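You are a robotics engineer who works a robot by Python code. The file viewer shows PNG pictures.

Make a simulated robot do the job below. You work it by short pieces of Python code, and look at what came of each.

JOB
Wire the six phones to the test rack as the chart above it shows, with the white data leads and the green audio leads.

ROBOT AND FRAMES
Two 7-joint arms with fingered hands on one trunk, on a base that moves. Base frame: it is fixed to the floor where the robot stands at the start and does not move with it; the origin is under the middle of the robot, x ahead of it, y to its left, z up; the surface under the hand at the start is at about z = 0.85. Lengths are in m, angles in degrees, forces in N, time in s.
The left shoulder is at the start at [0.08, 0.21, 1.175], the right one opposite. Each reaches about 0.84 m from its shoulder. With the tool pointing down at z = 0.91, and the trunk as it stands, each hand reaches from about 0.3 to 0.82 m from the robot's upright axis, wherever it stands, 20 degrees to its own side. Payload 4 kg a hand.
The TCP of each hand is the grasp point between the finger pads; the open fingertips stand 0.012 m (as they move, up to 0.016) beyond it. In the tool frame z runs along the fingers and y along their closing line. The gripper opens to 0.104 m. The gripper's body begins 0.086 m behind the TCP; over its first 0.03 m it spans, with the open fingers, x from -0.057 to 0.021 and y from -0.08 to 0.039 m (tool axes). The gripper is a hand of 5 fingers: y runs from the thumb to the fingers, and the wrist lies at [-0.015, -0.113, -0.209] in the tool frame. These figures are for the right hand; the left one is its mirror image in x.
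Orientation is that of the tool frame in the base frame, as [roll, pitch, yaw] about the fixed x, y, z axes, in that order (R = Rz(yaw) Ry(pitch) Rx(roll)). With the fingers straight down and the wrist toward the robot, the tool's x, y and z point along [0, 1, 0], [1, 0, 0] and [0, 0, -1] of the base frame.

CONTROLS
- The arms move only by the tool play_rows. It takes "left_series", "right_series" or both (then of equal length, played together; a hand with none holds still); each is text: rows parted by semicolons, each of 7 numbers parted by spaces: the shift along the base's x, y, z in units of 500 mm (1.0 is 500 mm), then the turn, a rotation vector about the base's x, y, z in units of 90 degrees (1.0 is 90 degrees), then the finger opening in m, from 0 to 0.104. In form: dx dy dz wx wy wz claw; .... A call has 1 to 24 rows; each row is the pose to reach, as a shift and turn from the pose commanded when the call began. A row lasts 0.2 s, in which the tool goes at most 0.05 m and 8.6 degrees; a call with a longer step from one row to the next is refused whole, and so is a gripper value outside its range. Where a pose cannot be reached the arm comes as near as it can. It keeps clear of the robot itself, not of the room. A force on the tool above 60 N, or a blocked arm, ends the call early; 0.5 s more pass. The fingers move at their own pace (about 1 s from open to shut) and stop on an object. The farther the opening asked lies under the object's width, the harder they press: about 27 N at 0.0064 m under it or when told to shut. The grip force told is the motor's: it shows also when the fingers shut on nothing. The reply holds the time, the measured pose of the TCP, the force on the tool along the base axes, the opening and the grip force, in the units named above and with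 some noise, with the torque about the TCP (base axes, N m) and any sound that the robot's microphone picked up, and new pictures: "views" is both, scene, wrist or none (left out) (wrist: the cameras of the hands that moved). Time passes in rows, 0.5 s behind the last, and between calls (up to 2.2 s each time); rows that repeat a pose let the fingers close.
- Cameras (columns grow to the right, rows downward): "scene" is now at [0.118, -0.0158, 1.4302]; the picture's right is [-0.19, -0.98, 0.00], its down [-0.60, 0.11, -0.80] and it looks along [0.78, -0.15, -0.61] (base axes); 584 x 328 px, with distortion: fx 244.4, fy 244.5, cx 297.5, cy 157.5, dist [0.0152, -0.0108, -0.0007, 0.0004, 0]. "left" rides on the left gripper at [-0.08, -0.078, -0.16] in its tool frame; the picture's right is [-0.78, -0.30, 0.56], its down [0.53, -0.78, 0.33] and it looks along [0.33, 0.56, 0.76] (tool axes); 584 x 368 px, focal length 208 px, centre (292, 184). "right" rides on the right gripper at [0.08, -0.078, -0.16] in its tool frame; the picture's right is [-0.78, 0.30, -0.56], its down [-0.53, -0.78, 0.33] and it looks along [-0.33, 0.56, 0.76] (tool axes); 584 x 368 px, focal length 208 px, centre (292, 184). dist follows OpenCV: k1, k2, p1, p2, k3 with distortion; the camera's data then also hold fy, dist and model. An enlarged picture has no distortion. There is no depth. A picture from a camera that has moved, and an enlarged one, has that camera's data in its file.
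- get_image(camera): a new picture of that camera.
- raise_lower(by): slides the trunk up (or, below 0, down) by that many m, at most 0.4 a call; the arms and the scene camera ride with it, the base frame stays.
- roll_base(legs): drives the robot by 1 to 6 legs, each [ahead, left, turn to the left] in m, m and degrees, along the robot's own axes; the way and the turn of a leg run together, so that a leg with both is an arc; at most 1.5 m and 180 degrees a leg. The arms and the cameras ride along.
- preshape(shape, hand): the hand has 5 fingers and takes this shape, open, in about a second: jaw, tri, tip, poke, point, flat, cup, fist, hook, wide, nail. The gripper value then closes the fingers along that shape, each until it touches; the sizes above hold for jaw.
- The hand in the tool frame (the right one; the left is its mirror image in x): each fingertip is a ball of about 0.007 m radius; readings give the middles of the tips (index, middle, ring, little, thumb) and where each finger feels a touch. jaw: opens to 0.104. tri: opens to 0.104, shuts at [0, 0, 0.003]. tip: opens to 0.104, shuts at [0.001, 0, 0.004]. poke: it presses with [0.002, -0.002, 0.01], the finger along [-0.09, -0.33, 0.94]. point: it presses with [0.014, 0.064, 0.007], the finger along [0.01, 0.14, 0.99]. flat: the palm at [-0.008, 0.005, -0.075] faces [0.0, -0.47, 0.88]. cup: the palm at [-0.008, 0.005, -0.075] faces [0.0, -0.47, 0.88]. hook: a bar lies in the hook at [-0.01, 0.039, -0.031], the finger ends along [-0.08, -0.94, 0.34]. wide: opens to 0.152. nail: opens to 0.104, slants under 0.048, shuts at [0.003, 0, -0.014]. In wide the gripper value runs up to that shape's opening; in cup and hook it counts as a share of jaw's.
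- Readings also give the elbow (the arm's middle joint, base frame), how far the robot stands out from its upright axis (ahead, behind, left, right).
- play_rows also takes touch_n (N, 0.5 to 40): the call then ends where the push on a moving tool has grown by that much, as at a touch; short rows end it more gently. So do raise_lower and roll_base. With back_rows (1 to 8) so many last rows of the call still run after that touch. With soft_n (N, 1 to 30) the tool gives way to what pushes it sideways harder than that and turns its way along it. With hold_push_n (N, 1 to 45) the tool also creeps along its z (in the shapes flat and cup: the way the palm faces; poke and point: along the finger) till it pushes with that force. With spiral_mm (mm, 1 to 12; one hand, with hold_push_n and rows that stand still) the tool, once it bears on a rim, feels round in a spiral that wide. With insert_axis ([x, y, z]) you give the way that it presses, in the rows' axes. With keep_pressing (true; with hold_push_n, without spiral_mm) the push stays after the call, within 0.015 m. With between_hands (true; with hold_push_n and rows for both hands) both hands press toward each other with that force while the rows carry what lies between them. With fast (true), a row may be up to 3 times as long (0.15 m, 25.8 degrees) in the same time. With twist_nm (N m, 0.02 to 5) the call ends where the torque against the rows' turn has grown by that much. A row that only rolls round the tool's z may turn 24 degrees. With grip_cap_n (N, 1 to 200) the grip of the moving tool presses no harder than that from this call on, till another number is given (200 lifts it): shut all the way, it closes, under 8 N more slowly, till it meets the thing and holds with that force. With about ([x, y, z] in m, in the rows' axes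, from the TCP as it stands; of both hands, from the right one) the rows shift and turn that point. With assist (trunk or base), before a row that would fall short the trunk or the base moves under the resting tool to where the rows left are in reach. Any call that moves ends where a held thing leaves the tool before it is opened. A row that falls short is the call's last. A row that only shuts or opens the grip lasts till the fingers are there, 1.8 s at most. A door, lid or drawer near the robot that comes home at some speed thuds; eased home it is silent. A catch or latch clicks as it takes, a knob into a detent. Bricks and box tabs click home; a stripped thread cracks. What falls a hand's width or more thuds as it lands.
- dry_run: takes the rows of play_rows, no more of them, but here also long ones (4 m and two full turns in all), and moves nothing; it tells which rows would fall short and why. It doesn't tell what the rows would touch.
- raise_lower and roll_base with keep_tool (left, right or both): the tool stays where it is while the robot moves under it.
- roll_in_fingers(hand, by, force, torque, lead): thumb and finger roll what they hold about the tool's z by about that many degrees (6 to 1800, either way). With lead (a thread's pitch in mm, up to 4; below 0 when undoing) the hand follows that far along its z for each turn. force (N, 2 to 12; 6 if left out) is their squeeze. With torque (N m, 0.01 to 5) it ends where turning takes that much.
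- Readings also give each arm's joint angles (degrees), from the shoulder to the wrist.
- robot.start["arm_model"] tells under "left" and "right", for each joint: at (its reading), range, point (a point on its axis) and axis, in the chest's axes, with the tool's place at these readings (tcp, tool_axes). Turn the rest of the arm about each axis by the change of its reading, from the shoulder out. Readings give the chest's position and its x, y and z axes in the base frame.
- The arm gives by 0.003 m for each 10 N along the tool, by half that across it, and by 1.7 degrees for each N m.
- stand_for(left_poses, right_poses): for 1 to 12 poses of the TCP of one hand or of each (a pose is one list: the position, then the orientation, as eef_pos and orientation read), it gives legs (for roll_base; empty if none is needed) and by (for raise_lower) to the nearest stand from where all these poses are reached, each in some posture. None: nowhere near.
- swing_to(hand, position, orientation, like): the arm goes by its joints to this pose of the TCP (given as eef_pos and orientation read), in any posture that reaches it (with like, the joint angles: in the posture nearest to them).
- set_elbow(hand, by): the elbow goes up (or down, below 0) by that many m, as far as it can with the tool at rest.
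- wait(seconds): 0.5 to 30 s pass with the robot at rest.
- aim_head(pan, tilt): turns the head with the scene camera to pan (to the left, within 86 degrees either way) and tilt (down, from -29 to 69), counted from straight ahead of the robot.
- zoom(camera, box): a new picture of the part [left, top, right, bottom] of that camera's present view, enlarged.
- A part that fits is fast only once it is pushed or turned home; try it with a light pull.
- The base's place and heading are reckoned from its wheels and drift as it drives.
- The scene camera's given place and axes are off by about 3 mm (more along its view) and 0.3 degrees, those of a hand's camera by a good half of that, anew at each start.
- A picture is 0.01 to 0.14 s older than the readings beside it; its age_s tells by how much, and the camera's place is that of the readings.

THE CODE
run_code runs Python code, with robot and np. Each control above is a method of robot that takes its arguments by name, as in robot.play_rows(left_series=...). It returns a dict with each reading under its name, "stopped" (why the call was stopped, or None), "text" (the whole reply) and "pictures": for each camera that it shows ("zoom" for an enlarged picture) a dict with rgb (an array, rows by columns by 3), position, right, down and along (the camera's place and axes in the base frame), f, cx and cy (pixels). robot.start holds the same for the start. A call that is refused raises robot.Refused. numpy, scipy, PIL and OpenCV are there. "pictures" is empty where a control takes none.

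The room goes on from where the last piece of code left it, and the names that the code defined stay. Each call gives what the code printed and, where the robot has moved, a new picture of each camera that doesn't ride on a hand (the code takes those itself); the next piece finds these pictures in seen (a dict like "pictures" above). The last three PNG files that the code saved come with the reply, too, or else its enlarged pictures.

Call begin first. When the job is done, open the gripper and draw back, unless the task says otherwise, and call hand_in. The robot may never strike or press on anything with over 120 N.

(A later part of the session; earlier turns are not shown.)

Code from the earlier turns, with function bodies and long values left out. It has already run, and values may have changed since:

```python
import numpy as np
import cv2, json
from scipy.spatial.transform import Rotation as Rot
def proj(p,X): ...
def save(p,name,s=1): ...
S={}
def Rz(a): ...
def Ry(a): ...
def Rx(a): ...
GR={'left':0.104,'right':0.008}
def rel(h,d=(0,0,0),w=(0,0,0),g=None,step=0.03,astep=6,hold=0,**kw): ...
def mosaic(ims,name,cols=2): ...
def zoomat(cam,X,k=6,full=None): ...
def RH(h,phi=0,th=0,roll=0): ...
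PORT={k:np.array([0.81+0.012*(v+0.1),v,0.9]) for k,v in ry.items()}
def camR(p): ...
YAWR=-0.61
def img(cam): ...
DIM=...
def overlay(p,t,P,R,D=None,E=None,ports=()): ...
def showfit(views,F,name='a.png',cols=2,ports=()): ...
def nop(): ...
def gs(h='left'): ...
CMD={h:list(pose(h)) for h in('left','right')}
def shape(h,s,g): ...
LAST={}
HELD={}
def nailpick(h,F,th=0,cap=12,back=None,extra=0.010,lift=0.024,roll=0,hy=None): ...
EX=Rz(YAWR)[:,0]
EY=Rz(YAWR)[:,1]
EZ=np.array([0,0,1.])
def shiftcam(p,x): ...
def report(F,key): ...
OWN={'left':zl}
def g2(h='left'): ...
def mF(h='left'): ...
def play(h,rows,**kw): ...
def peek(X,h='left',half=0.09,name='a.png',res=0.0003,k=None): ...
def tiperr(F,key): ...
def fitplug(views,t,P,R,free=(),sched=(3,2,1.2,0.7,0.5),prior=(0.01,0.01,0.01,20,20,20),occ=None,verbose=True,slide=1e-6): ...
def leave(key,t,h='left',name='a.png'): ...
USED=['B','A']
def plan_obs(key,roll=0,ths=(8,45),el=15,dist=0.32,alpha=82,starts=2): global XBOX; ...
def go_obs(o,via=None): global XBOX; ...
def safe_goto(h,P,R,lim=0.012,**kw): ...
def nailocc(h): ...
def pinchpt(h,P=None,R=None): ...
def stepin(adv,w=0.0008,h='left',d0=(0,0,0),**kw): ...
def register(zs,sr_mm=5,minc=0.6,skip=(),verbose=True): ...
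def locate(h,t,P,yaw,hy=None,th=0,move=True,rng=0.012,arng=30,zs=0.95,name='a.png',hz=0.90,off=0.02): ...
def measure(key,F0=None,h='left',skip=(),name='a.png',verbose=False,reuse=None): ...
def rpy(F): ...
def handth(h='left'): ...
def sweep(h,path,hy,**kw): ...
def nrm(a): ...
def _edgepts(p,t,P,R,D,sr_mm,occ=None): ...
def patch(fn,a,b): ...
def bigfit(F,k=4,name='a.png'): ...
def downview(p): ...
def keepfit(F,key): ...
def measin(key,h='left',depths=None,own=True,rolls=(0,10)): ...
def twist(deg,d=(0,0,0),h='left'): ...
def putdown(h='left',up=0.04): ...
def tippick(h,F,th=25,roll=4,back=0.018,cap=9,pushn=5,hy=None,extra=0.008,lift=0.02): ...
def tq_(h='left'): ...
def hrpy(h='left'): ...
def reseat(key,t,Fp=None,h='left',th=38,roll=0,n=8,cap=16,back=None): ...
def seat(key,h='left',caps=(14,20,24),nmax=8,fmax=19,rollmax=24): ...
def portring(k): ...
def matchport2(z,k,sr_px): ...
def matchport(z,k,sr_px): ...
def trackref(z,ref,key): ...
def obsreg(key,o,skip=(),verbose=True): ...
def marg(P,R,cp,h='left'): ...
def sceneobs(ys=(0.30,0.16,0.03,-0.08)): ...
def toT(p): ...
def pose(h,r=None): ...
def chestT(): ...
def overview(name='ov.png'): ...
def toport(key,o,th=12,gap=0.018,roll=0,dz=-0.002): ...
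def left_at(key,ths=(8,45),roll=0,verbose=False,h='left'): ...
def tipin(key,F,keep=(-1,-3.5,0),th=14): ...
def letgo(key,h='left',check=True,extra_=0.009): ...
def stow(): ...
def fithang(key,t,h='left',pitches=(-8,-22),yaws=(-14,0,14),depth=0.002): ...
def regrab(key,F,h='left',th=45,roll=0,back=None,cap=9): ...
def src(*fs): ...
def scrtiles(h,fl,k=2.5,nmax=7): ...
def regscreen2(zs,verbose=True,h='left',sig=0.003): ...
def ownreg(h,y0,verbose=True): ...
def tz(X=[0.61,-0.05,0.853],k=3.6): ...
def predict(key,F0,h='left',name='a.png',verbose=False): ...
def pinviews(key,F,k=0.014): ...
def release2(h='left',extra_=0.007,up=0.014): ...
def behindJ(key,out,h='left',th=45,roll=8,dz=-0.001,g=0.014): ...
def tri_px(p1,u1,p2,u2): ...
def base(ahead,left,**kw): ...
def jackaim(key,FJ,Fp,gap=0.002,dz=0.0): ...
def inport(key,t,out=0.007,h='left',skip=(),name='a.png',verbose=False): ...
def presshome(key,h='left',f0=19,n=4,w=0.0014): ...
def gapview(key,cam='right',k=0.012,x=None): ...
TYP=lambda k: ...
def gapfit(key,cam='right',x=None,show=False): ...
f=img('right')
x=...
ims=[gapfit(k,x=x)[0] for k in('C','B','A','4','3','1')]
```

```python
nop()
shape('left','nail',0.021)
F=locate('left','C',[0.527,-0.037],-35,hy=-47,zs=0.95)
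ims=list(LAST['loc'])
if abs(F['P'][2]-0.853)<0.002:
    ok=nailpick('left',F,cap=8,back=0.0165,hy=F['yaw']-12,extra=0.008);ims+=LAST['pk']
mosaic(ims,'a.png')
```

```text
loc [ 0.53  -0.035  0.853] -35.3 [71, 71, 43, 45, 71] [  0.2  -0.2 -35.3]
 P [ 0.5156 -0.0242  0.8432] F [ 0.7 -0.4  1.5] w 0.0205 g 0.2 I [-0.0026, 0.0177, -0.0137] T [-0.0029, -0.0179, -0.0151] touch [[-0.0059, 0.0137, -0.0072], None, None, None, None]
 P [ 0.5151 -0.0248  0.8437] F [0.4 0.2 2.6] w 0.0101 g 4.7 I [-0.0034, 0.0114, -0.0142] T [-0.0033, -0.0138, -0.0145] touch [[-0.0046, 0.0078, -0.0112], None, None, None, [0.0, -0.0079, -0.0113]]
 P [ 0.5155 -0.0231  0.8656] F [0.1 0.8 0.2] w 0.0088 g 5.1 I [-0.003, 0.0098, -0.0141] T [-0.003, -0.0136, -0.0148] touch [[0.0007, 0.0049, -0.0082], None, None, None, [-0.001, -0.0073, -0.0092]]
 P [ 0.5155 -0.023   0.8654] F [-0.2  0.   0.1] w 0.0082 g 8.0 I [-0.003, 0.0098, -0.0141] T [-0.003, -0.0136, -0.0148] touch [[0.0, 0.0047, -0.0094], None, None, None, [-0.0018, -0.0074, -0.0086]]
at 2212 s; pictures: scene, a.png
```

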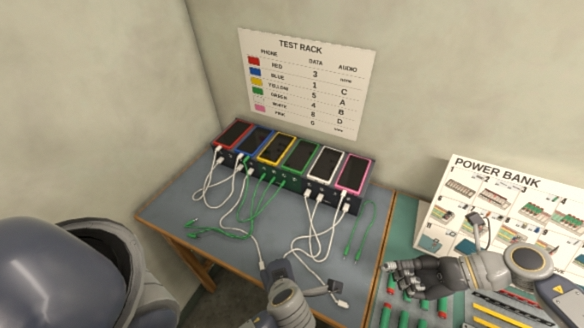

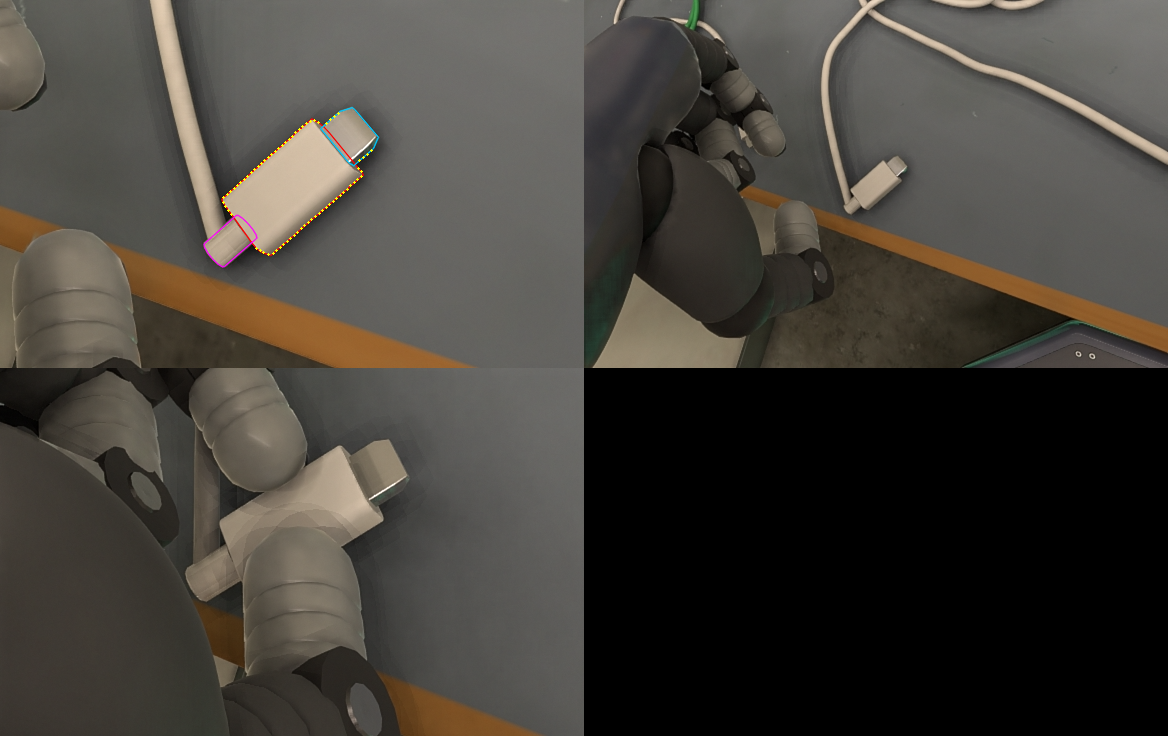

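```python
nop();ims=[]
for P,hy in(([0.52,0.0,0.96],-40),([0.55,0.10,1.04],-20),([0.62,0.19,1.05],0),([0.71,0.195,1.0],0)):
    safe_goto('left',P,RH('left',hy,10),step=0.015,lim=-0.02);print(mF('left').round(1))
gs();ims=[zoomat('left',pinchpt('left'),4)['rgb'],zoomat('right',[0.66,0.08,0.9],2.5)['rgb']]
o=plan_obs('yellowC',roll=(16,-20),ths=(12,),el=14,dist=0.31,alpha=80,starts=4)
mosaic(ims,'a.png')
```

```text
[ 0.1 -0.7  0.3]
[-0.3 -0.2  0. ]
[ 0.5 -0.5 -0.2]
[-0.5 -0.1 -0.4]
 P [0.7108 0.1962 0.9977] F [-0.5 -0.1 -0.4] w 0.0081 g 8.0 I [-0.003, 0.0098, -0.0141] T [-0.003, -0.0136, -0.0148] touch [[-0.0009, 0.0051, -0.0085], None, None, None, [-0.0008, -0.0071, -0.0086]]
cost 1.5 a 79 e 15 D 0.37 uv [127.  80.] cl 0.035 sl 0.040 m 56 cam [ 0.729 -0.155  1.056] P [ 0.612 -0.012  0.991] q [  20.   47.  -91.   68.  -61.   44. -103.]
at 2220 s; pictures: scene, a.png
```

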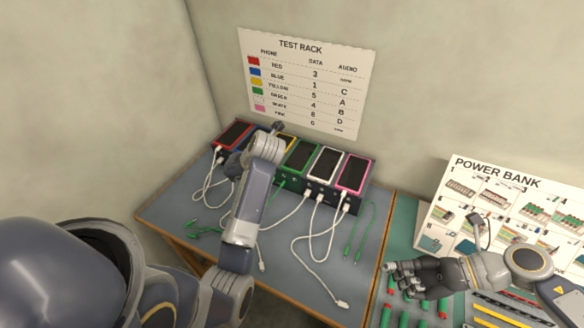

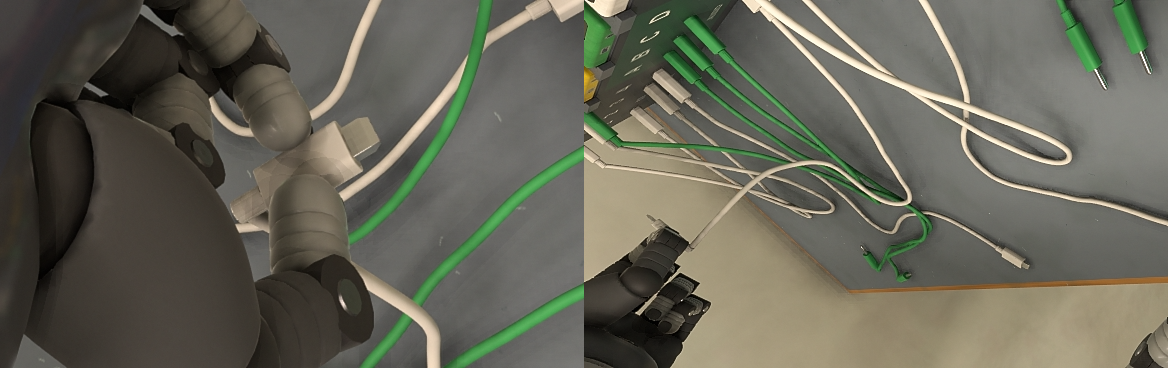

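```python
nop()
patch('measure','for r in((0,12,24) if t!="J" else (0,22,-22))','for r in((-16,0,16) if t!="J" else (0,22,-22))')
F=toport('yellowC',o,th=10,gap=0.02,roll=0,dz=0.0)
showfit(F['views'],F,'a.png',ports=['yellowC']);mosaic(LAST['fit'],'b.png');print(hrpy())
```

```text
P [0.7681 0.2037 0.9494] F [-0.2  0.7  0.2] w 0.0081 g 7.9 I [-0.003, 0.0098, -0.0141] T [-0.003, -0.0136, -0.0148] touch [[0.0, 0.0052, -0.0085], None, None, None, [-0.0008, -0.0071, -0.0088]]
reg [ 1.8  1.1  1.2 -1.7  0.6  0.8] 2:0.08 yellowC:0.13 yellowJ:0.07 D:0.05 greenC:0.16 greenJ:0.05
regscreen [-1.5 -2.   0.   1.1  0.9  0.6] [125, 50] [171, 170, 169] 0.1
  fit re 0 n [31, 37] [53, 52, 52] in 0.90 sl 0.1 pinch [-14.7  -1.8   0.8]  tip-port mm [-23.83   3.13  -3.42] rpy [-9.7 -0.6  4.3]
  fit re 0 n [30, 37] [54, 54, 53] in 0.91 sl 0.5 pinch [-14.6  -1.5   0.3]  tip-port mm [-24.02   3.24  -3.61] rpy [-9.4  1.4  5.2]
[ -0.  -10.   -0.6]
at 2224 s; pictures: scene, a.png, b.png
```

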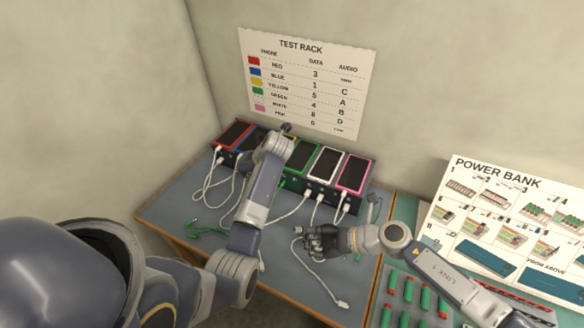

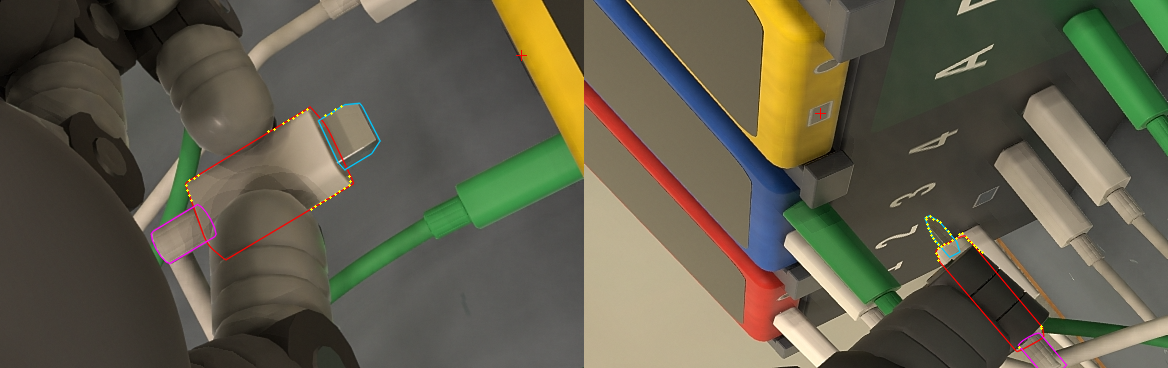

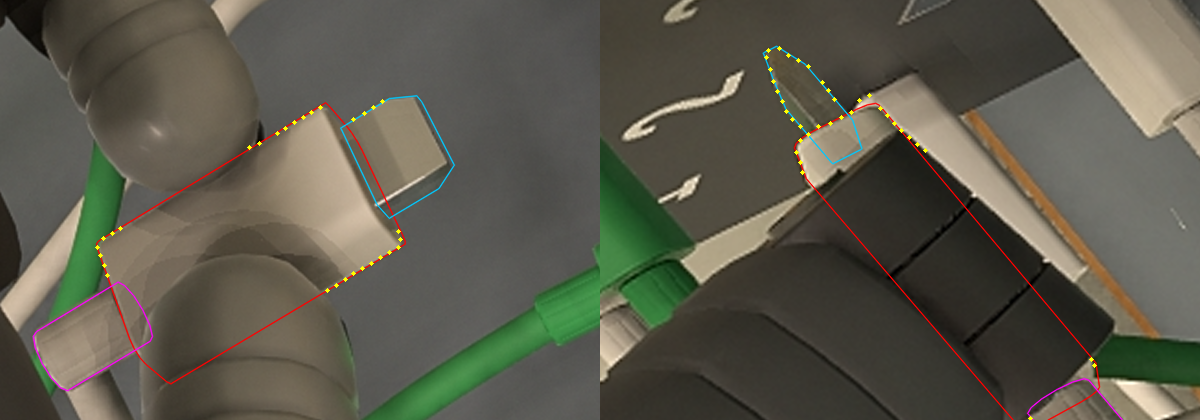

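```python
nop()
for al,el,ds in((90,14,0.31),(92,16,0.36)):
    o2=plan_obs('yellowC',roll=(16,0),ths=(12,),el=el,dist=ds,alpha=al,starts=5)
    if o2['a']>86: break
go_obs(o2)
twist(12)
F=measure('yellowC',None,name=None,verbose=True);F=measure('yellowC',F,name=None)
showfit(F['views'],F,'a.png',ports=['yellowC']);mosaic(LAST['fit'],'b.png');print(hrpy())
```

```text
cost 1.6 a 87 e 13 D 0.36 uv [128. 259.] cl 0.035 sl 0.039 m 47 cam [ 0.782 -0.155  1.043] P [0.674 0.001 0.998] q [  3.  54. -70.  56. -79.  68. -34.]
  twist F [ 0.2 -0.2  0.2] 
reg [ 1.7 -0.1 -0.9  3.1 -0.1  0.7] greenC:0.11 D:0.06 greenC:0.36 greenJ:0.29 whiteC:0.12 whiteJ:0.10
regscreen [ 0.2 -3.3 -0.7  0.7  1.   1.9] [150, 35] [175, 174, 173] 0.11
  fit re 0 n [35, 30] [48, 45, 44] in 0.88 sl 1.7 pinch [-17.8  -0.7   1.9]  tip-port mm [-18.37   5.96  -5.91] rpy [32.8  5.2 11.9]
  fit re 0 n [29, 38] [49, 49, 49] in 0.87 sl -0.1 pinch [-19.8  -2.    4.8]  tip-port mm [-16.3    7.07  -7.25] rpy [20.3  2.1  9.2]
[12.2 -9.8 -2.7]
at 2228 s; pictures: scene, a.png, b.png
```

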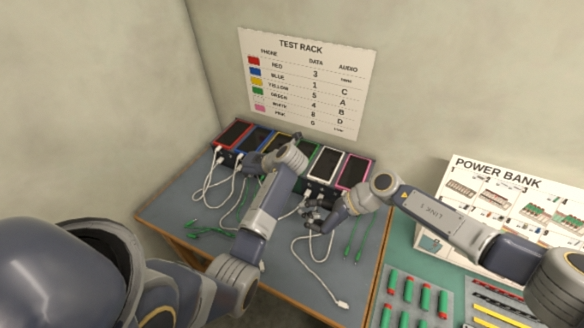

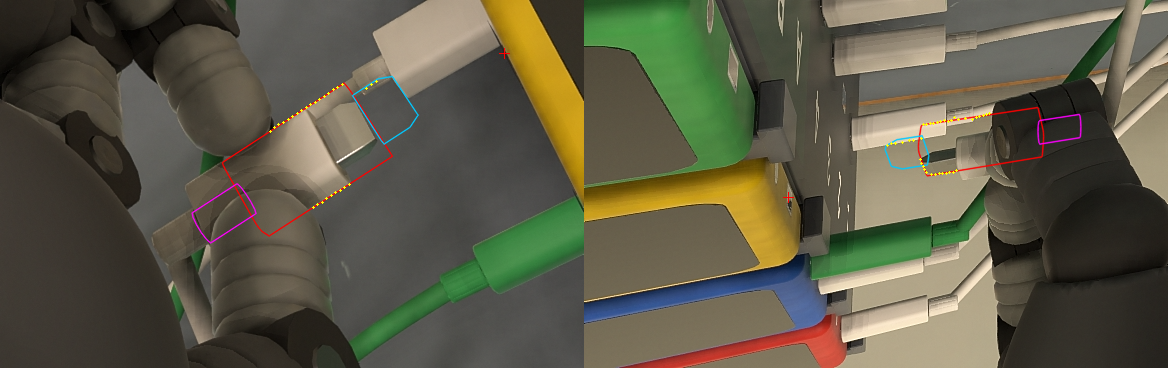

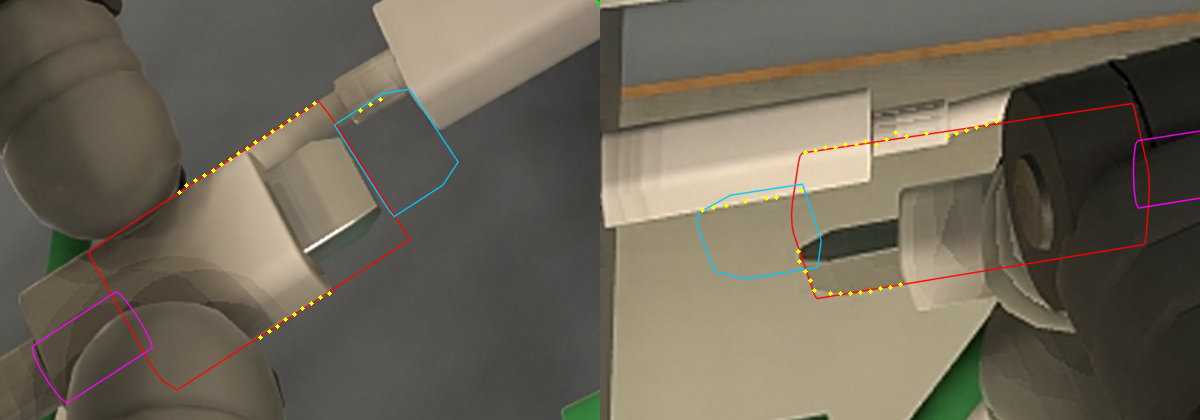

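```python
nop()
def measure2(key,starts_rel,h='left',prior=(.002,.001,.0015,6,5,3),verbose=False,sched=(1.5,1,0.7,0.5)):
    t=HELD[h]['t'];zr=obsreg(key,'right',(),verbose);fl,xl=ownreg(h,PORT[key][1],verbose)
    zl=shiftcam(zoomat(h,pinchpt(h)+EX*0.008,6,fl),xl);OWN[h]=zl;Rc=camR(zl);Pm,Rm=pose(h);dR=Rc@camR(fl).T;tr=lambda c:zl['position']+dR@(c-fl['position'])
    occ=[(tr(c),r) for c,r in nailocc(h)];G=tr(pinchpt(h,Pm,Rm));Rh=CMD[h][1]@RH(h,0,0).T;Fs=[]
    for pin,(r,p,y) in starts_rel:
        R=Rh@Rz(y)@Ry(p)@Rx(r);Fs.append(fitplug([zl,zr],t,G-R@np.array(pin)/1000,R,prior=prior,occ=occ,verbose=False,sched=sched,slide=0.001))
    Fs.sort(key=lambda F:-F['score']);F=Fs[0];F['cP']=Rc.T@(F['P']-zl['position']);F['cR']=Rc.T@F['R'];F['views']=[zl,zr];F['G']=G
    for f in Fs[:3]: print('   ',int(f['score']),rpy(f).round(1),(tiperr(f,key)*1000).round(1))
    print(f"  m2 n {[len(e) for e in F['E']]} in {F['inl']:.2f} sl {F['sl']*1000:.1f} pinch {(F['R'].T@(G-F['P'])*1000).round(1)}",end='');report(F,key);keepfit(F,key);return F
HELD['left']['back']=0.014
F=measure2('yellowC',[((b,l,0.5),(r,p,5)) for b in(-14.6,-13) for l in(-1.5,) for r in(-10,-18) for p in(8,13)])
mosaic(LAST['fit'],'a.png')
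```

```text
69 [ 5.5 -0.3  6.5] [-22.7   2.6  -2.8]
    68 [ 5.6 -0.3  6.4] [-22.7   2.6  -2.8]
    67 [ 5.5 -0.2  6.5] [-22.7   2.6  -2.8]
  m2 n [32, 45] in 1.00 sl -0.2 pinch [-12.6  -1.    0.5]  tip-port mm [-22.73   2.57  -2.81] rpy [ 5.5 -0.3  6.5]
at 2228 s; pictures: a.png
```

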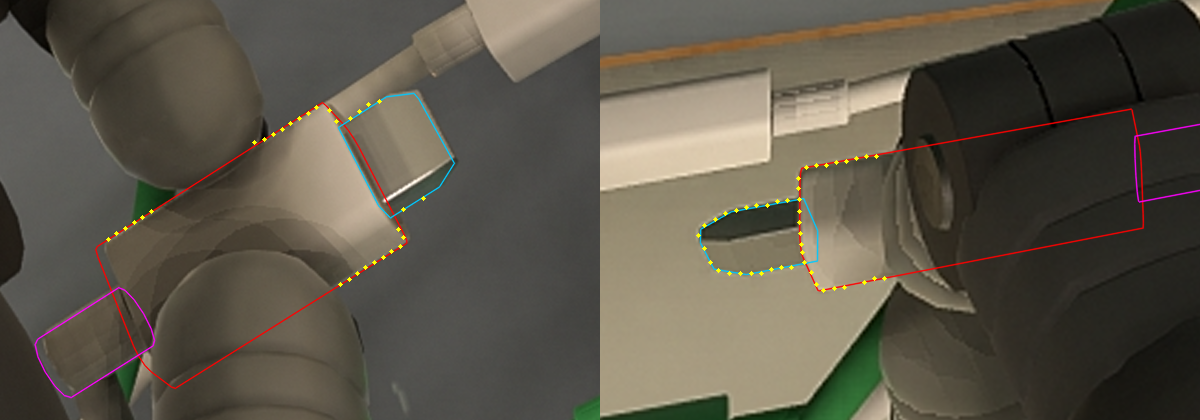

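```python
nop()
HELD['left']['back']=0.013
F=tipin('yellowC',F,keep=(0,-1.5,0))
```

```text
fit re 0 n [33, 51] [73, 72, 72] in 0.96 sl -0.3 pinch [-13.4  -0.4   0.8]  tip-port mm [-12.59   0.23   0.15] rpy [ 0.8 -1.4  0.3]
  fit re 0 n [36, 50] [70, 70, 69] in 0.95 sl 0.5 pinch [-13.7  -1.7  -0.3]  tip-port mm [-5.14  0.01 -0.21] rpy [-0.1 -1.5 -0.5]
  fit re 0 n [37, 48] [63, 63, 54] in 0.89 sl 0.4 pinch [-14.   -2.9  -2.6]  tip-port mm [-2.43 -0.44 -0.34] rpy [-0.2 -1.6 -0.8]
 P [0.79   0.2025 0.9496] F [ 0.  -0.1 -0.1] w 0.0076 g 7.7 I [-0.003, 0.0098, -0.0141] T [-0.003, -0.0136, -0.0148] touch [[-0.0019, 0.0052, -0.0072], None, None, None, [-0.0007, -0.0079, -0.0079]]
[  6.  -12.   -8.4]
push stopped in row 7 (left hand): the force on the tool changed  [] P [0.7935 0.2042 0.9536] F [-0.8 -0.5  0.3] w 0.0071 g 7.7 I [-0.003, 0.0098, -0.0141] T [-0.0023, -0.0131, -0.0152] touch [[0.0002, 0.0051, -0.008], None, None, None, [-0.0012, -0.0071, -0.0085]]
 P [0.7935 0.2042 0.9536] F [-0.8 -0.5  0.3] T [-0.02  0.02  0.01] w 0.0071 g 7.7 tI [0.0002, 0.0051, -0.008] tT [-0.0012, -0.0071, -0.0085] 
  in n [28, 28] [44, 41, 41] sl 0.2 pinch [-15.4  -1.5   0.2]  tip-port mm [ 1.39 -0.38  1.09] rpy [-6.6 -2.4 -4.4]
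at 2234 s; pictures: scene, a.png
```

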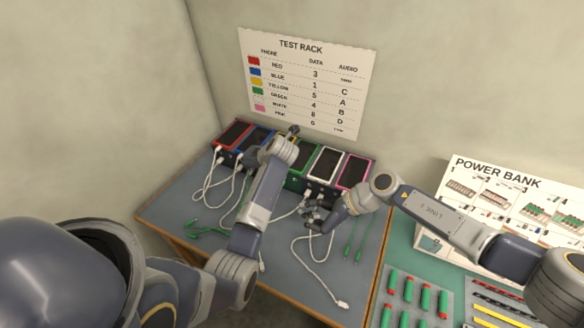

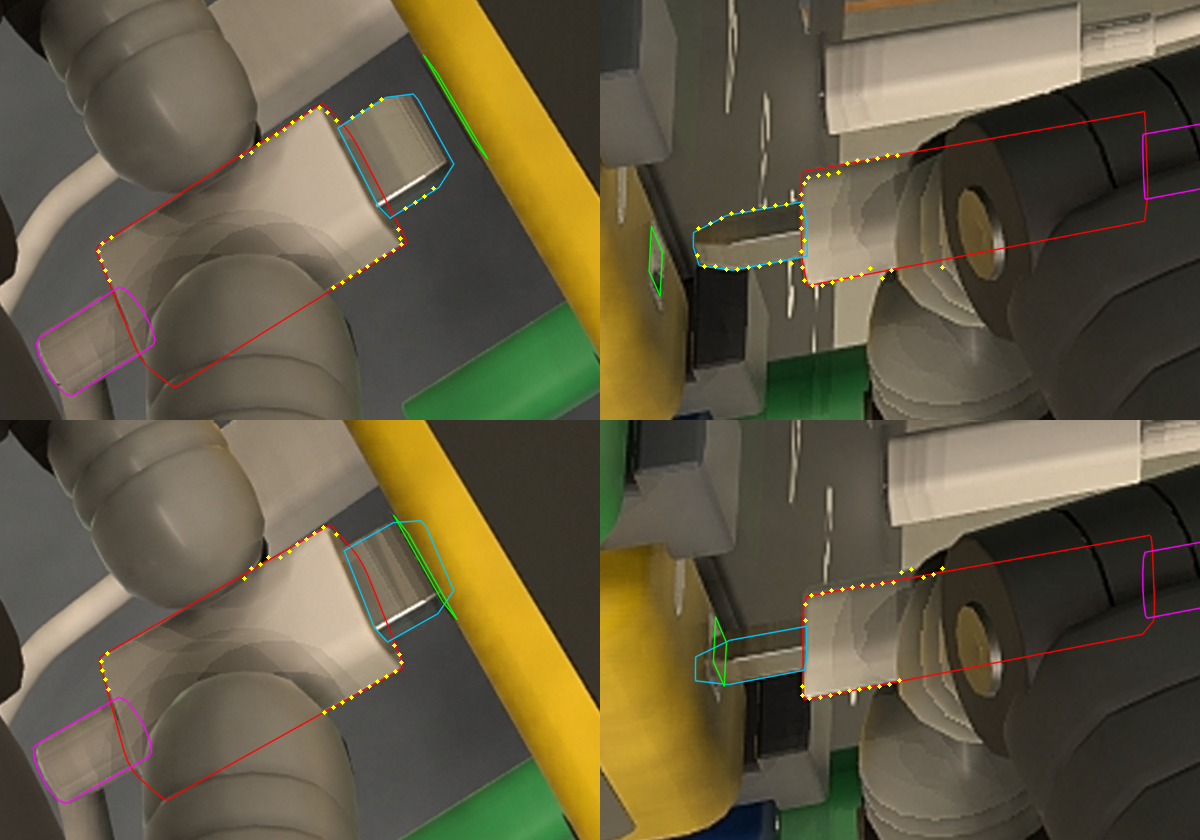

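```python
nop();ims=[];sn=False
def sideview(key,k=0.016,cam='right'):
    X=PORT[key]-EX*0.008;z=zoomat(cam,X,6);u=proj(z,X);ppm=z['f']/((X-z['position'])@z['along']);s=300/(k*ppm)
    e=proj(z,X+EX*0.005)-u;e/=np.linalg.norm(e);dn=proj(z,X-EZ*0.005)-u;n=np.array([-e[1],e[0]]);n*=np.sign(n@dn)
    A=s*np.array([e,n]);M=np.c_[A,np.array([300,150])-A@u];return cv2.warpAffine(z['rgb'],M,(600,300),flags=cv2.INTER_CUBIC)
ims.append(sideview('yellowC'))
for cap in(13,18,22):
    F_=mF('left');r=stepin(0.0025,w=0.0007,d0=(0,np.clip((F_[1]+0.4)*0.0005,-0.001,0.001),np.clip(F_[2]*0.0003,-0.001,0.001)),grip_cap_n=cap);ims.append(sideview('yellowC'))
    if r.get('heard'): sn=True;break
gs();mosaic(ims+[zoomat('left',PORT['yellowC']-EX*0.01,6)['rgb']],'a.png')
```

```text
F [-4.6  0.   1. ] g 12.6 T [-0.0021, -0.0122, -0.0152]  
  F [-7.1 -1.2  0.3] g 18.0 T [-0.0011, -0.0118, -0.0145]  
  F [-11.   -1.4   1.3] g 21.7 T [-0.0016, -0.012, -0.0145]  
 P [0.7976 0.2044 0.9518] F [-11.   -1.4   1.3] w 0.0062 g 21.7 I [-0.0045, 0.0088, -0.0137] T [-0.0016, -0.012, -0.0145] touch [[-0.0014, 0.0049, -0.0084], None, None, None, [-0.0008, -0.0068, -0.0093]]
at 2238 s; pictures: scene, a.png
```

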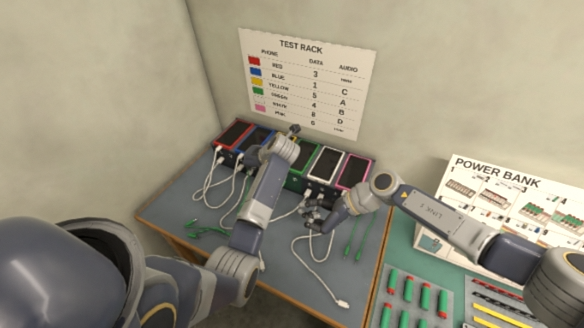

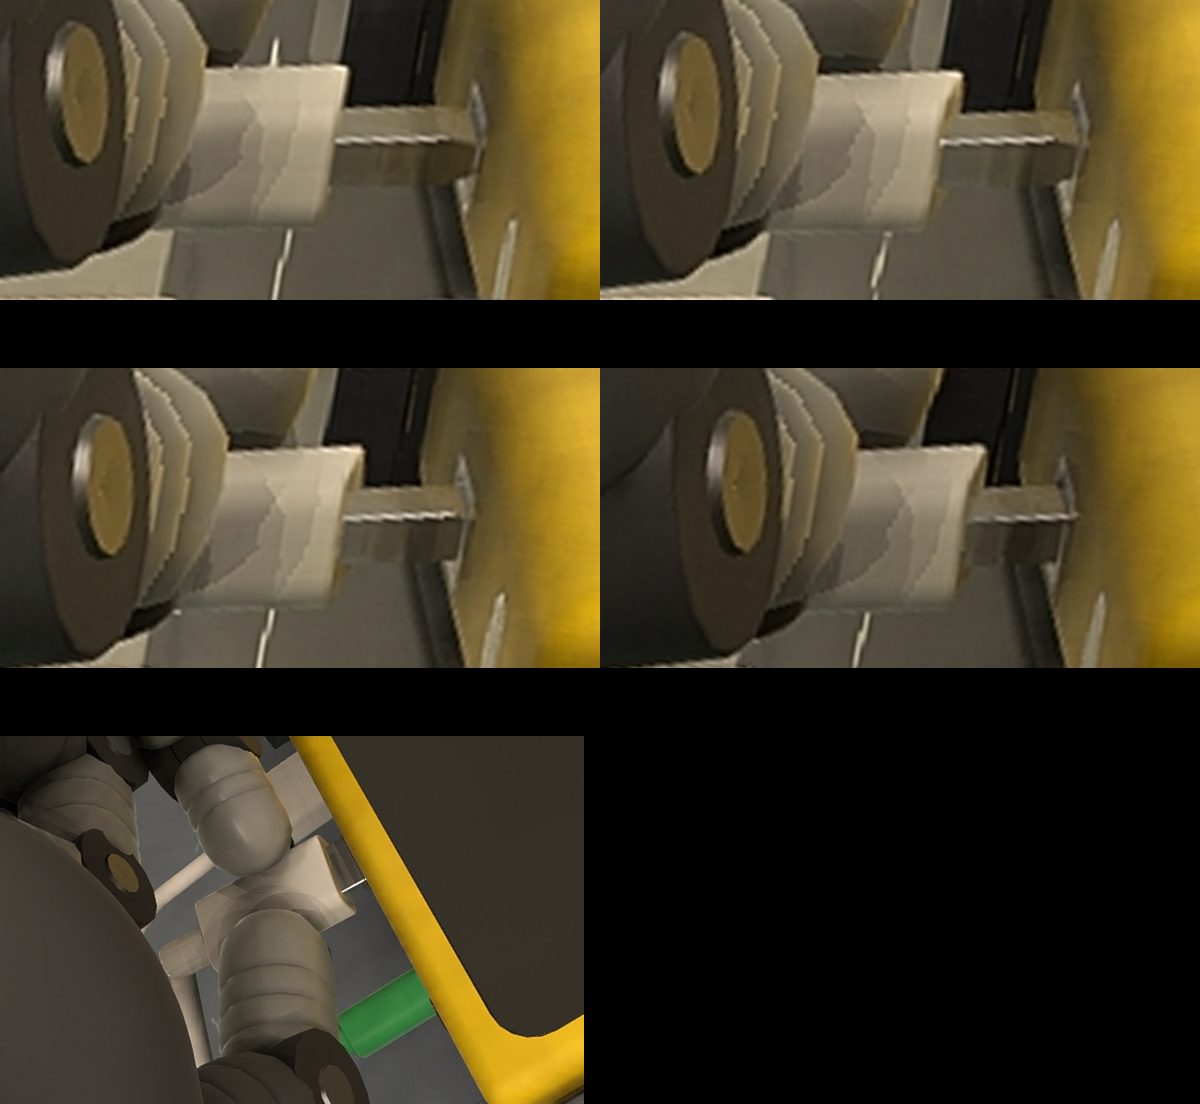

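```python
nop()
stepin(-0.003,w=0)
def measin2(key,depth,starts,h='left'):
    t=HELD[h]['t'];D=DIM[t];zr=obsreg(key,'right',(key,),False);fl,xl=ownreg(h,PORT[key][1],False)
    zl=shiftcam(zoomat(h,PORT[key]-EX*0.015,6,fl),xl);Pm,Rm=pose(h);dR=camR(zl)@camR(fl).T;tr=lambda c:zl['position']+dR@(c-fl['position'])
    occ=[(tr(c),r) for c,r in nailocc(h)];D0=D['ls'];Fs=[];LAST['inside']=True
    try:
        DIM[t]['ls']=min(0.0039,max(0.0008,D0-depth-0.001))
        for r,p,y in starts:
            for dd in(-0.0007,0.0007):
                R=Rz(YAWR+y)@Ry(p)@Rx(r);Fs.append(fitplug([zl,zr],t,PORT[key]+EX*(depth+dd)-R[:,0]*D0,R,prior=(.0015,.0007,.0007,6,5,5),occ=occ,verbose=False,sched=(1.5,1,0.7,0.5),slide=0.001))
    finally: DIM[t]['ls']=D0;LAST['inside']=False
    Fs.sort(key=lambda F:-F['score']);F=Fs[0];F['views']=[shiftcam(zl,np.r_[-EX*F['sl'],0,0,0]),zr];keepfit(F,key)
    for f in Fs: f['D']['ls']=D0
    F['G']=tr(pinchpt(h,Pm,Rm))-EX*F['sl']
    for f in Fs[:3]: print('   ',int(f['score']),rpy(f).round(1),(tiperr(f,key)*1000).round(1))
    print(f"  in2 n {[len(e) for e in F['E']]} in {F['inl']:.2f} sl {F['sl']*1000:.1f} pinch {(F['R'].T@(F['G']-F['P'])*1000).round(1)}");return F
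F=measin2('yellowC',0.002,[(r,-2,y) for r in(-3,3) for y in(-4,-10)])
mosaic(LAST['fit'],'a.png');print(hrpy())
```

```text
F [-5.1 -0.6  0.3] g 21.7 T [-0.0016, -0.012, -0.0145]  
    40 [-6.5 -5.5 -7. ] [ 3.1 -1.2  1.4]
    40 [-6.5 -6.4 -7.6] [ 3.1 -1.3  1.6]
    40 [-6.8 -5.7 -7.1] [ 3.1 -1.2  1.4]
  in2 n [24, 23] in 0.91 sl 0.3 pinch [-13.6  -1.2  -1.1]
[  6.  -12.1  -8.7]
at 2240 s; pictures: scene, a.png
```

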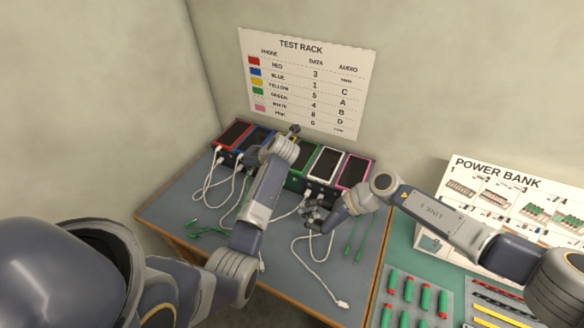

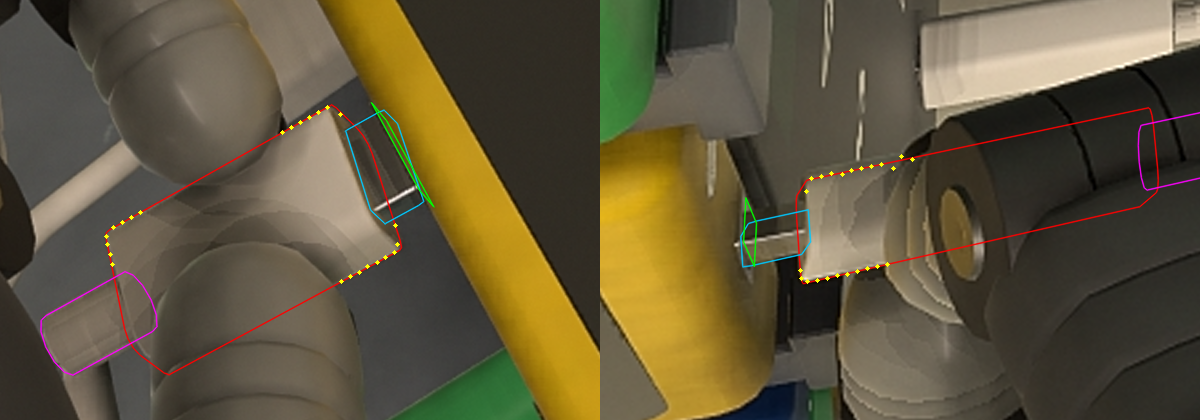

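```python
nop()
def swing(w_deg,piv,d=(0,0,0),h='left'):
    w=np.radians(np.array(w_deg,float));P0,R0=CMD[h];n=max(1,int(np.ceil(np.linalg.norm(w_deg)/2.5)));d=np.array(d)
    rows=[(piv+Rot.from_rotvec(w*(i+1)/n).apply(P0-piv)-P0+d*(i+1)/n,w*(i+1)/n,GR[h]) for i in range(n)]
    r=play(h,rows+[rows[-1]]*2)
    if not r['stopped']: CMD[h]=[P0+rows[-1][0],Rot.from_rotvec(w).as_matrix()@R0]
    print('  swing F',mF(h).round(1),r.get('heard') or '');return r
swing((0,0,7),pinchpt('left')+EX*0.017,(0.0005,0,0));ims=[sideview('yellowC')];sn=False
for cap in(22,22,24):
    F_=mF('left');r=stepin(0.0025 if -F_[0]<11 else 0.0015,w=0.0007,d0=(0,np.clip((F_[1]+0.4)*0.0005,-0.001,0.001),np.clip(F_[2]*0.0003,-0.001,0.001)),grip_cap_n=cap);ims.append(sideview('yellowC'))
    if r.get('heard'): sn=True;break
gs();mosaic(ims+[zoomat('left',PORT['yellowC']-EX*0.01,6)['rgb']],'a.png')
```

```text
swing F [-5.5 -0.7  0.3] 
  F [-9.  -0.9 -0.2] g 21.7 T [-0.0035, -0.0122, -0.0148]  
   >> ['heard: snap']
  F [-8.5 -0.4  1.4] g 22.1 T [-0.0038, -0.0119, -0.0154] snap 
 P [0.8017 0.2015 0.9532] F [-8.5 -0.4  1.4] w 0.0061 g 22.1 I [-0.0045, 0.0088, -0.0137] T [-0.0038, -0.0119, -0.0154] touch [[-0.0021, 0.0045, -0.0086], None, None, None, [-0.0014, -0.0069, -0.009]]
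at 2244 s; pictures: scene, a.png
```

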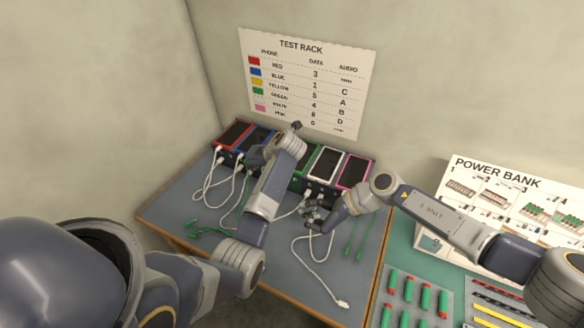

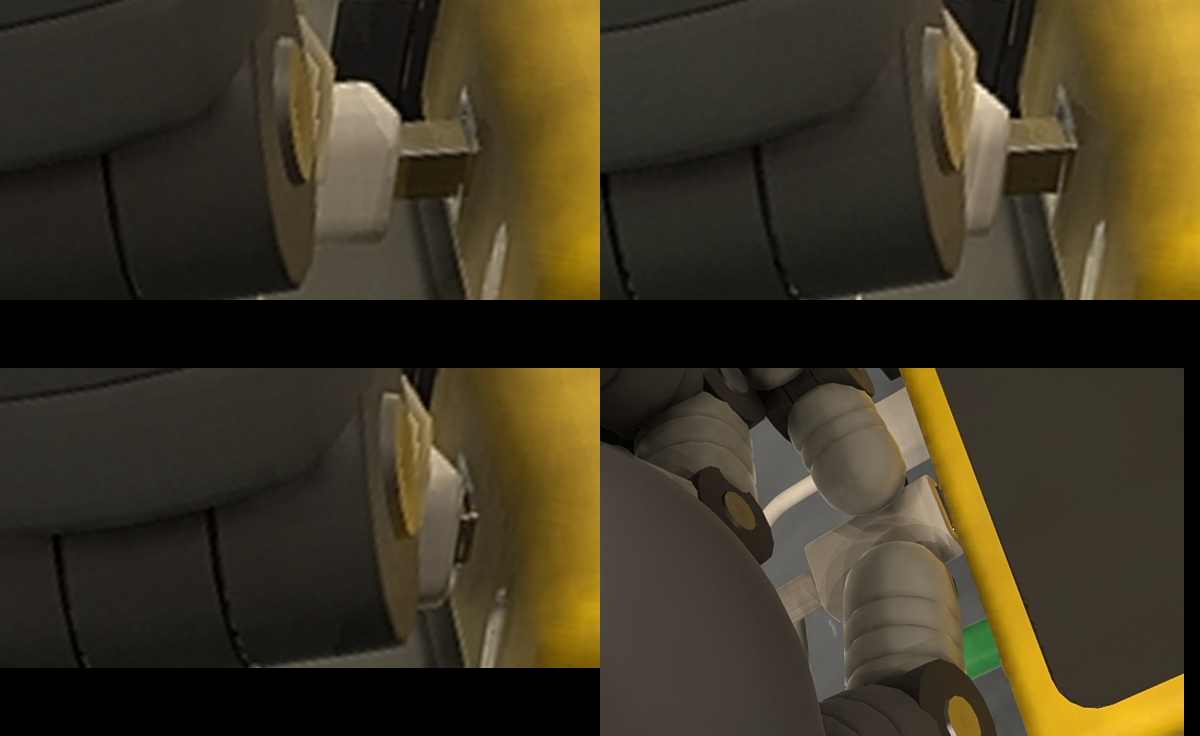

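```python
nop()
r=stepin(0.0018,w=0.0005,d0=(0,0,0.0004));ims=[sideview('yellowC')];gs()
Fp=letgo('yellowC');ims.append(sideview('yellowC'))
mosaic(ims,'b.png')
```

```text
F [-10.9  -1.    1.4] g 22.3 T [-0.0038, -0.0119, -0.0154]  
 P [0.8031 0.2015 0.9524] F [-10.9  -1.    1.4] w 0.0061 g 22.3 I [-0.0045, 0.0088, -0.0137] T [-0.0038, -0.0119, -0.0154] touch [[-0.0005, 0.0045, -0.0094], None, None, None, [-0.0018, -0.0076, -0.0096]]
  inport yellowC: face-port mm [ 0.15 -0.9   0.86] rpy [-7.9 -2.1  1.8] n [76, 79] [132, 131, 131] off [-0.7 -2.5 -0.1]
at 2251 s; pictures: scene, a.png, b.png
```

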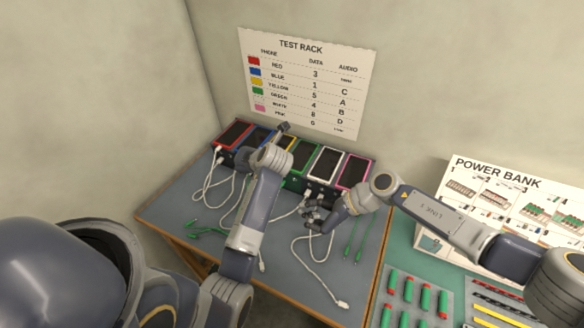

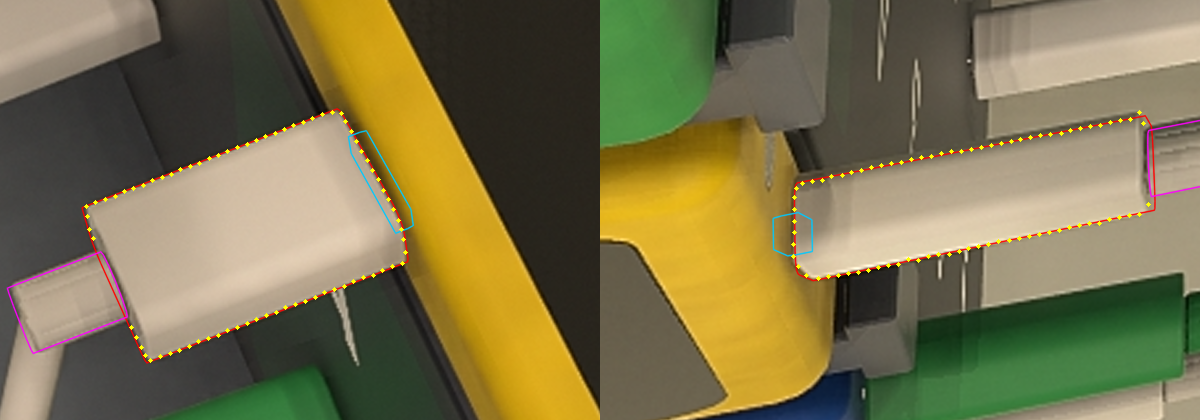

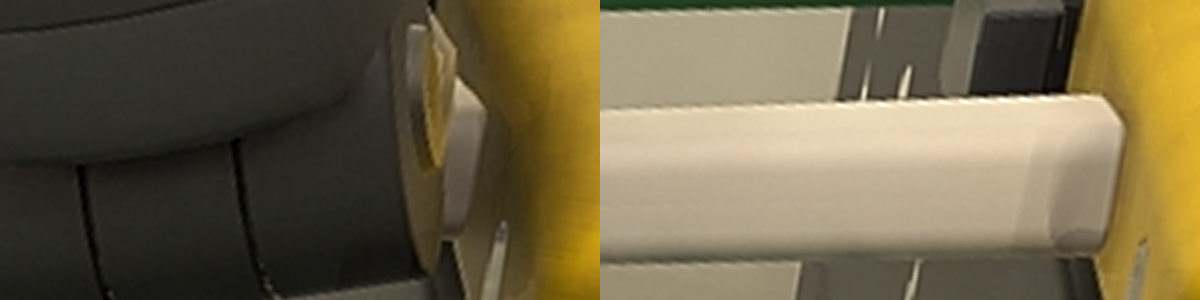

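```python
nop()
rel('left',(-0.03,0,0.03));stow();overview()
ims=[]
for X,P in(([0.655,0.17],[0.60,0.20,0.97]),([0.59,0.17],[0.53,0.20,0.94]),([0.56,0.28],[0.50,0.30,0.94])):
    safe_goto('left',P,RH('left',-10,0),lim=-0.02);ims.append(peek(X,name=None,half=0.045,res=0.0002))
save(np.hstack(ims[:2]),'a.png');save(ims[2],'b.png')
```

```text
at 2260 s; pictures: scene, ov.png, a.png, b.png
```

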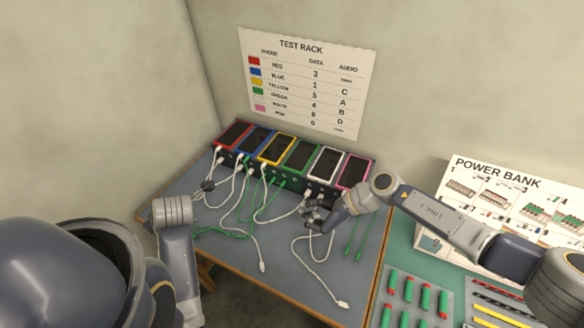

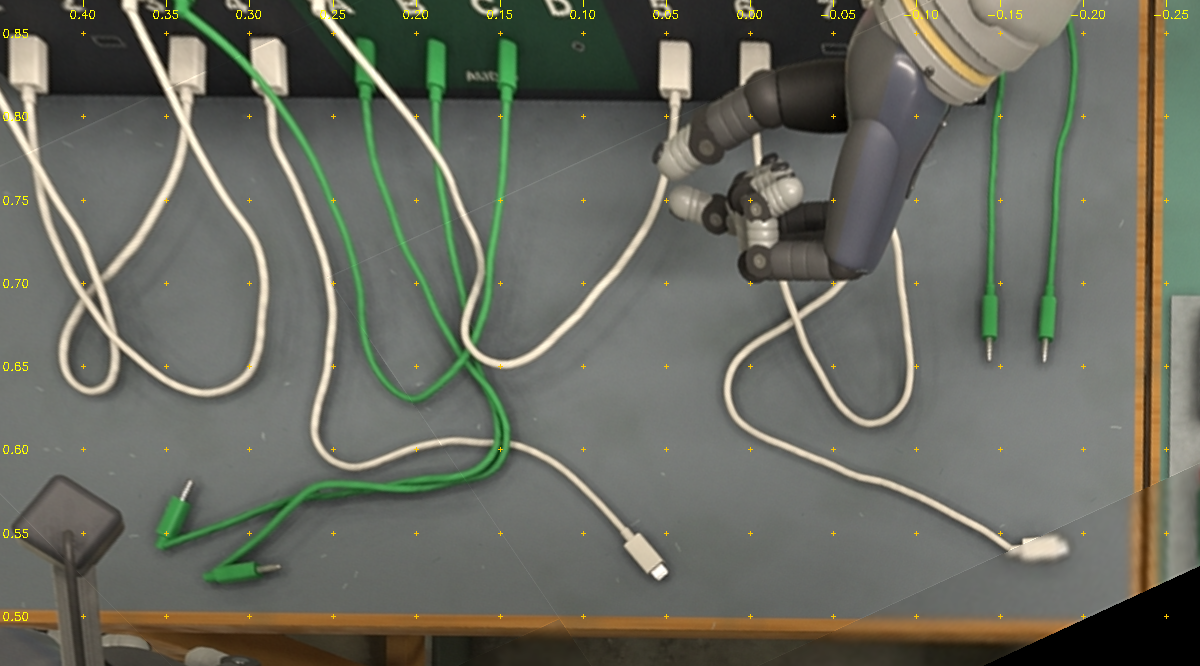

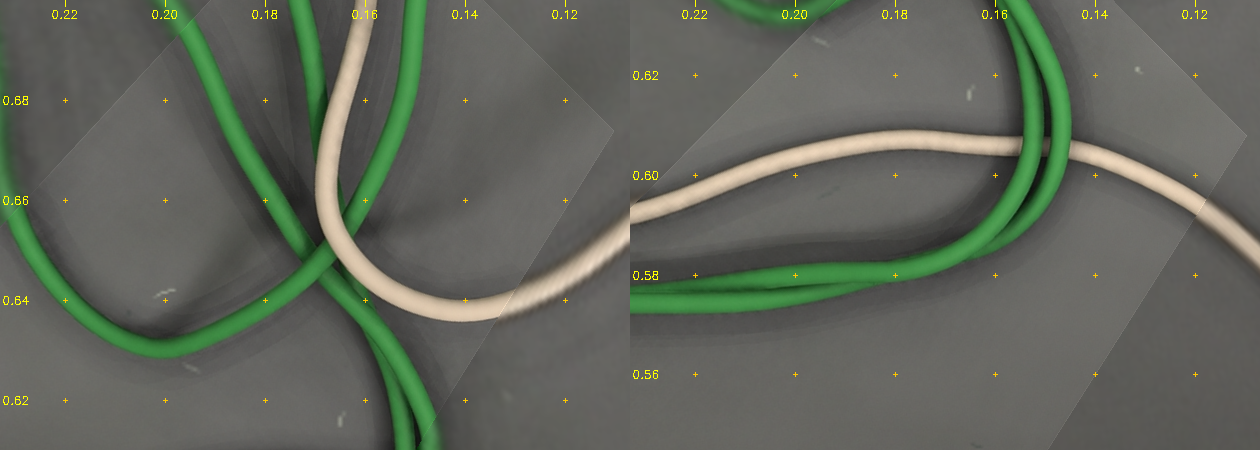

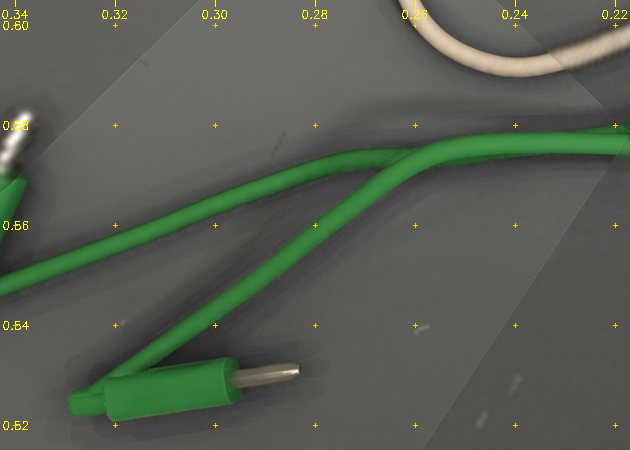

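```python
nop()
sweep('left',[(0.507,0.324),(0.535,0.324)],0,zs=0.91)
rel('left',(-0.03,0,0.02))
im=peek([0.55,0.31],name='a.png',half=0.05,res=0.0002)
```

```text
touch z 0.8615
 P [0.5342 0.3246 0.8624] F [-0.4  0.3 -0.2] w 0.0 g 4.4 I [-0.0017, 0.0034, 0.0043] T [0.0002, -0.0081, 0.0026] touch [None, None, None, None, None]
at 2272 s; pictures: scene, a.png
```

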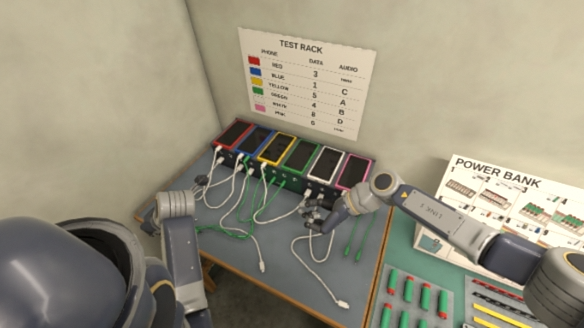

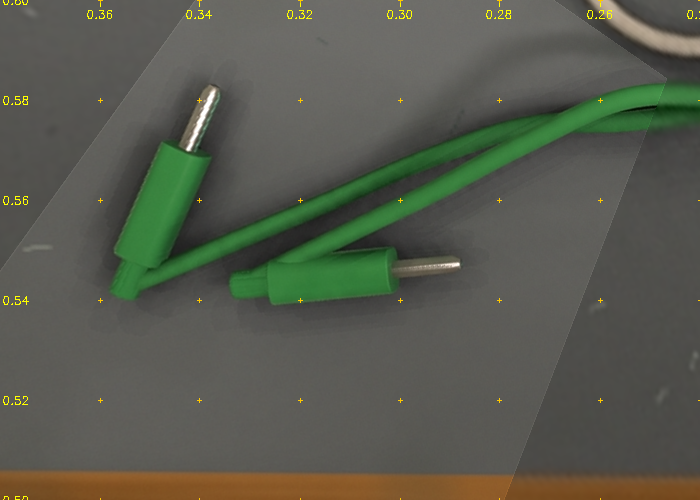

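```python
nop()
sweep('left',[(0.560,0.275),(0.556,0.284),(0.540,0.292),(0.522,0.304)],15,zs=0.90)
rel('left',(-0.02,0,0.02))
im=peek([0.54,0.31],name='a.png',half=0.05,res=0.0002)
```

```text
touch z 0.8636
 P [0.5209 0.3043 0.8626] F [-0.7  0.6  0. ] w 0.0 g 3.7 I [-0.0018, 0.0034, 0.0038] T [0.0006, -0.007, 0.0017] touch [None, None, None, None, None]
at 2283 s; pictures: scene, a.png
```

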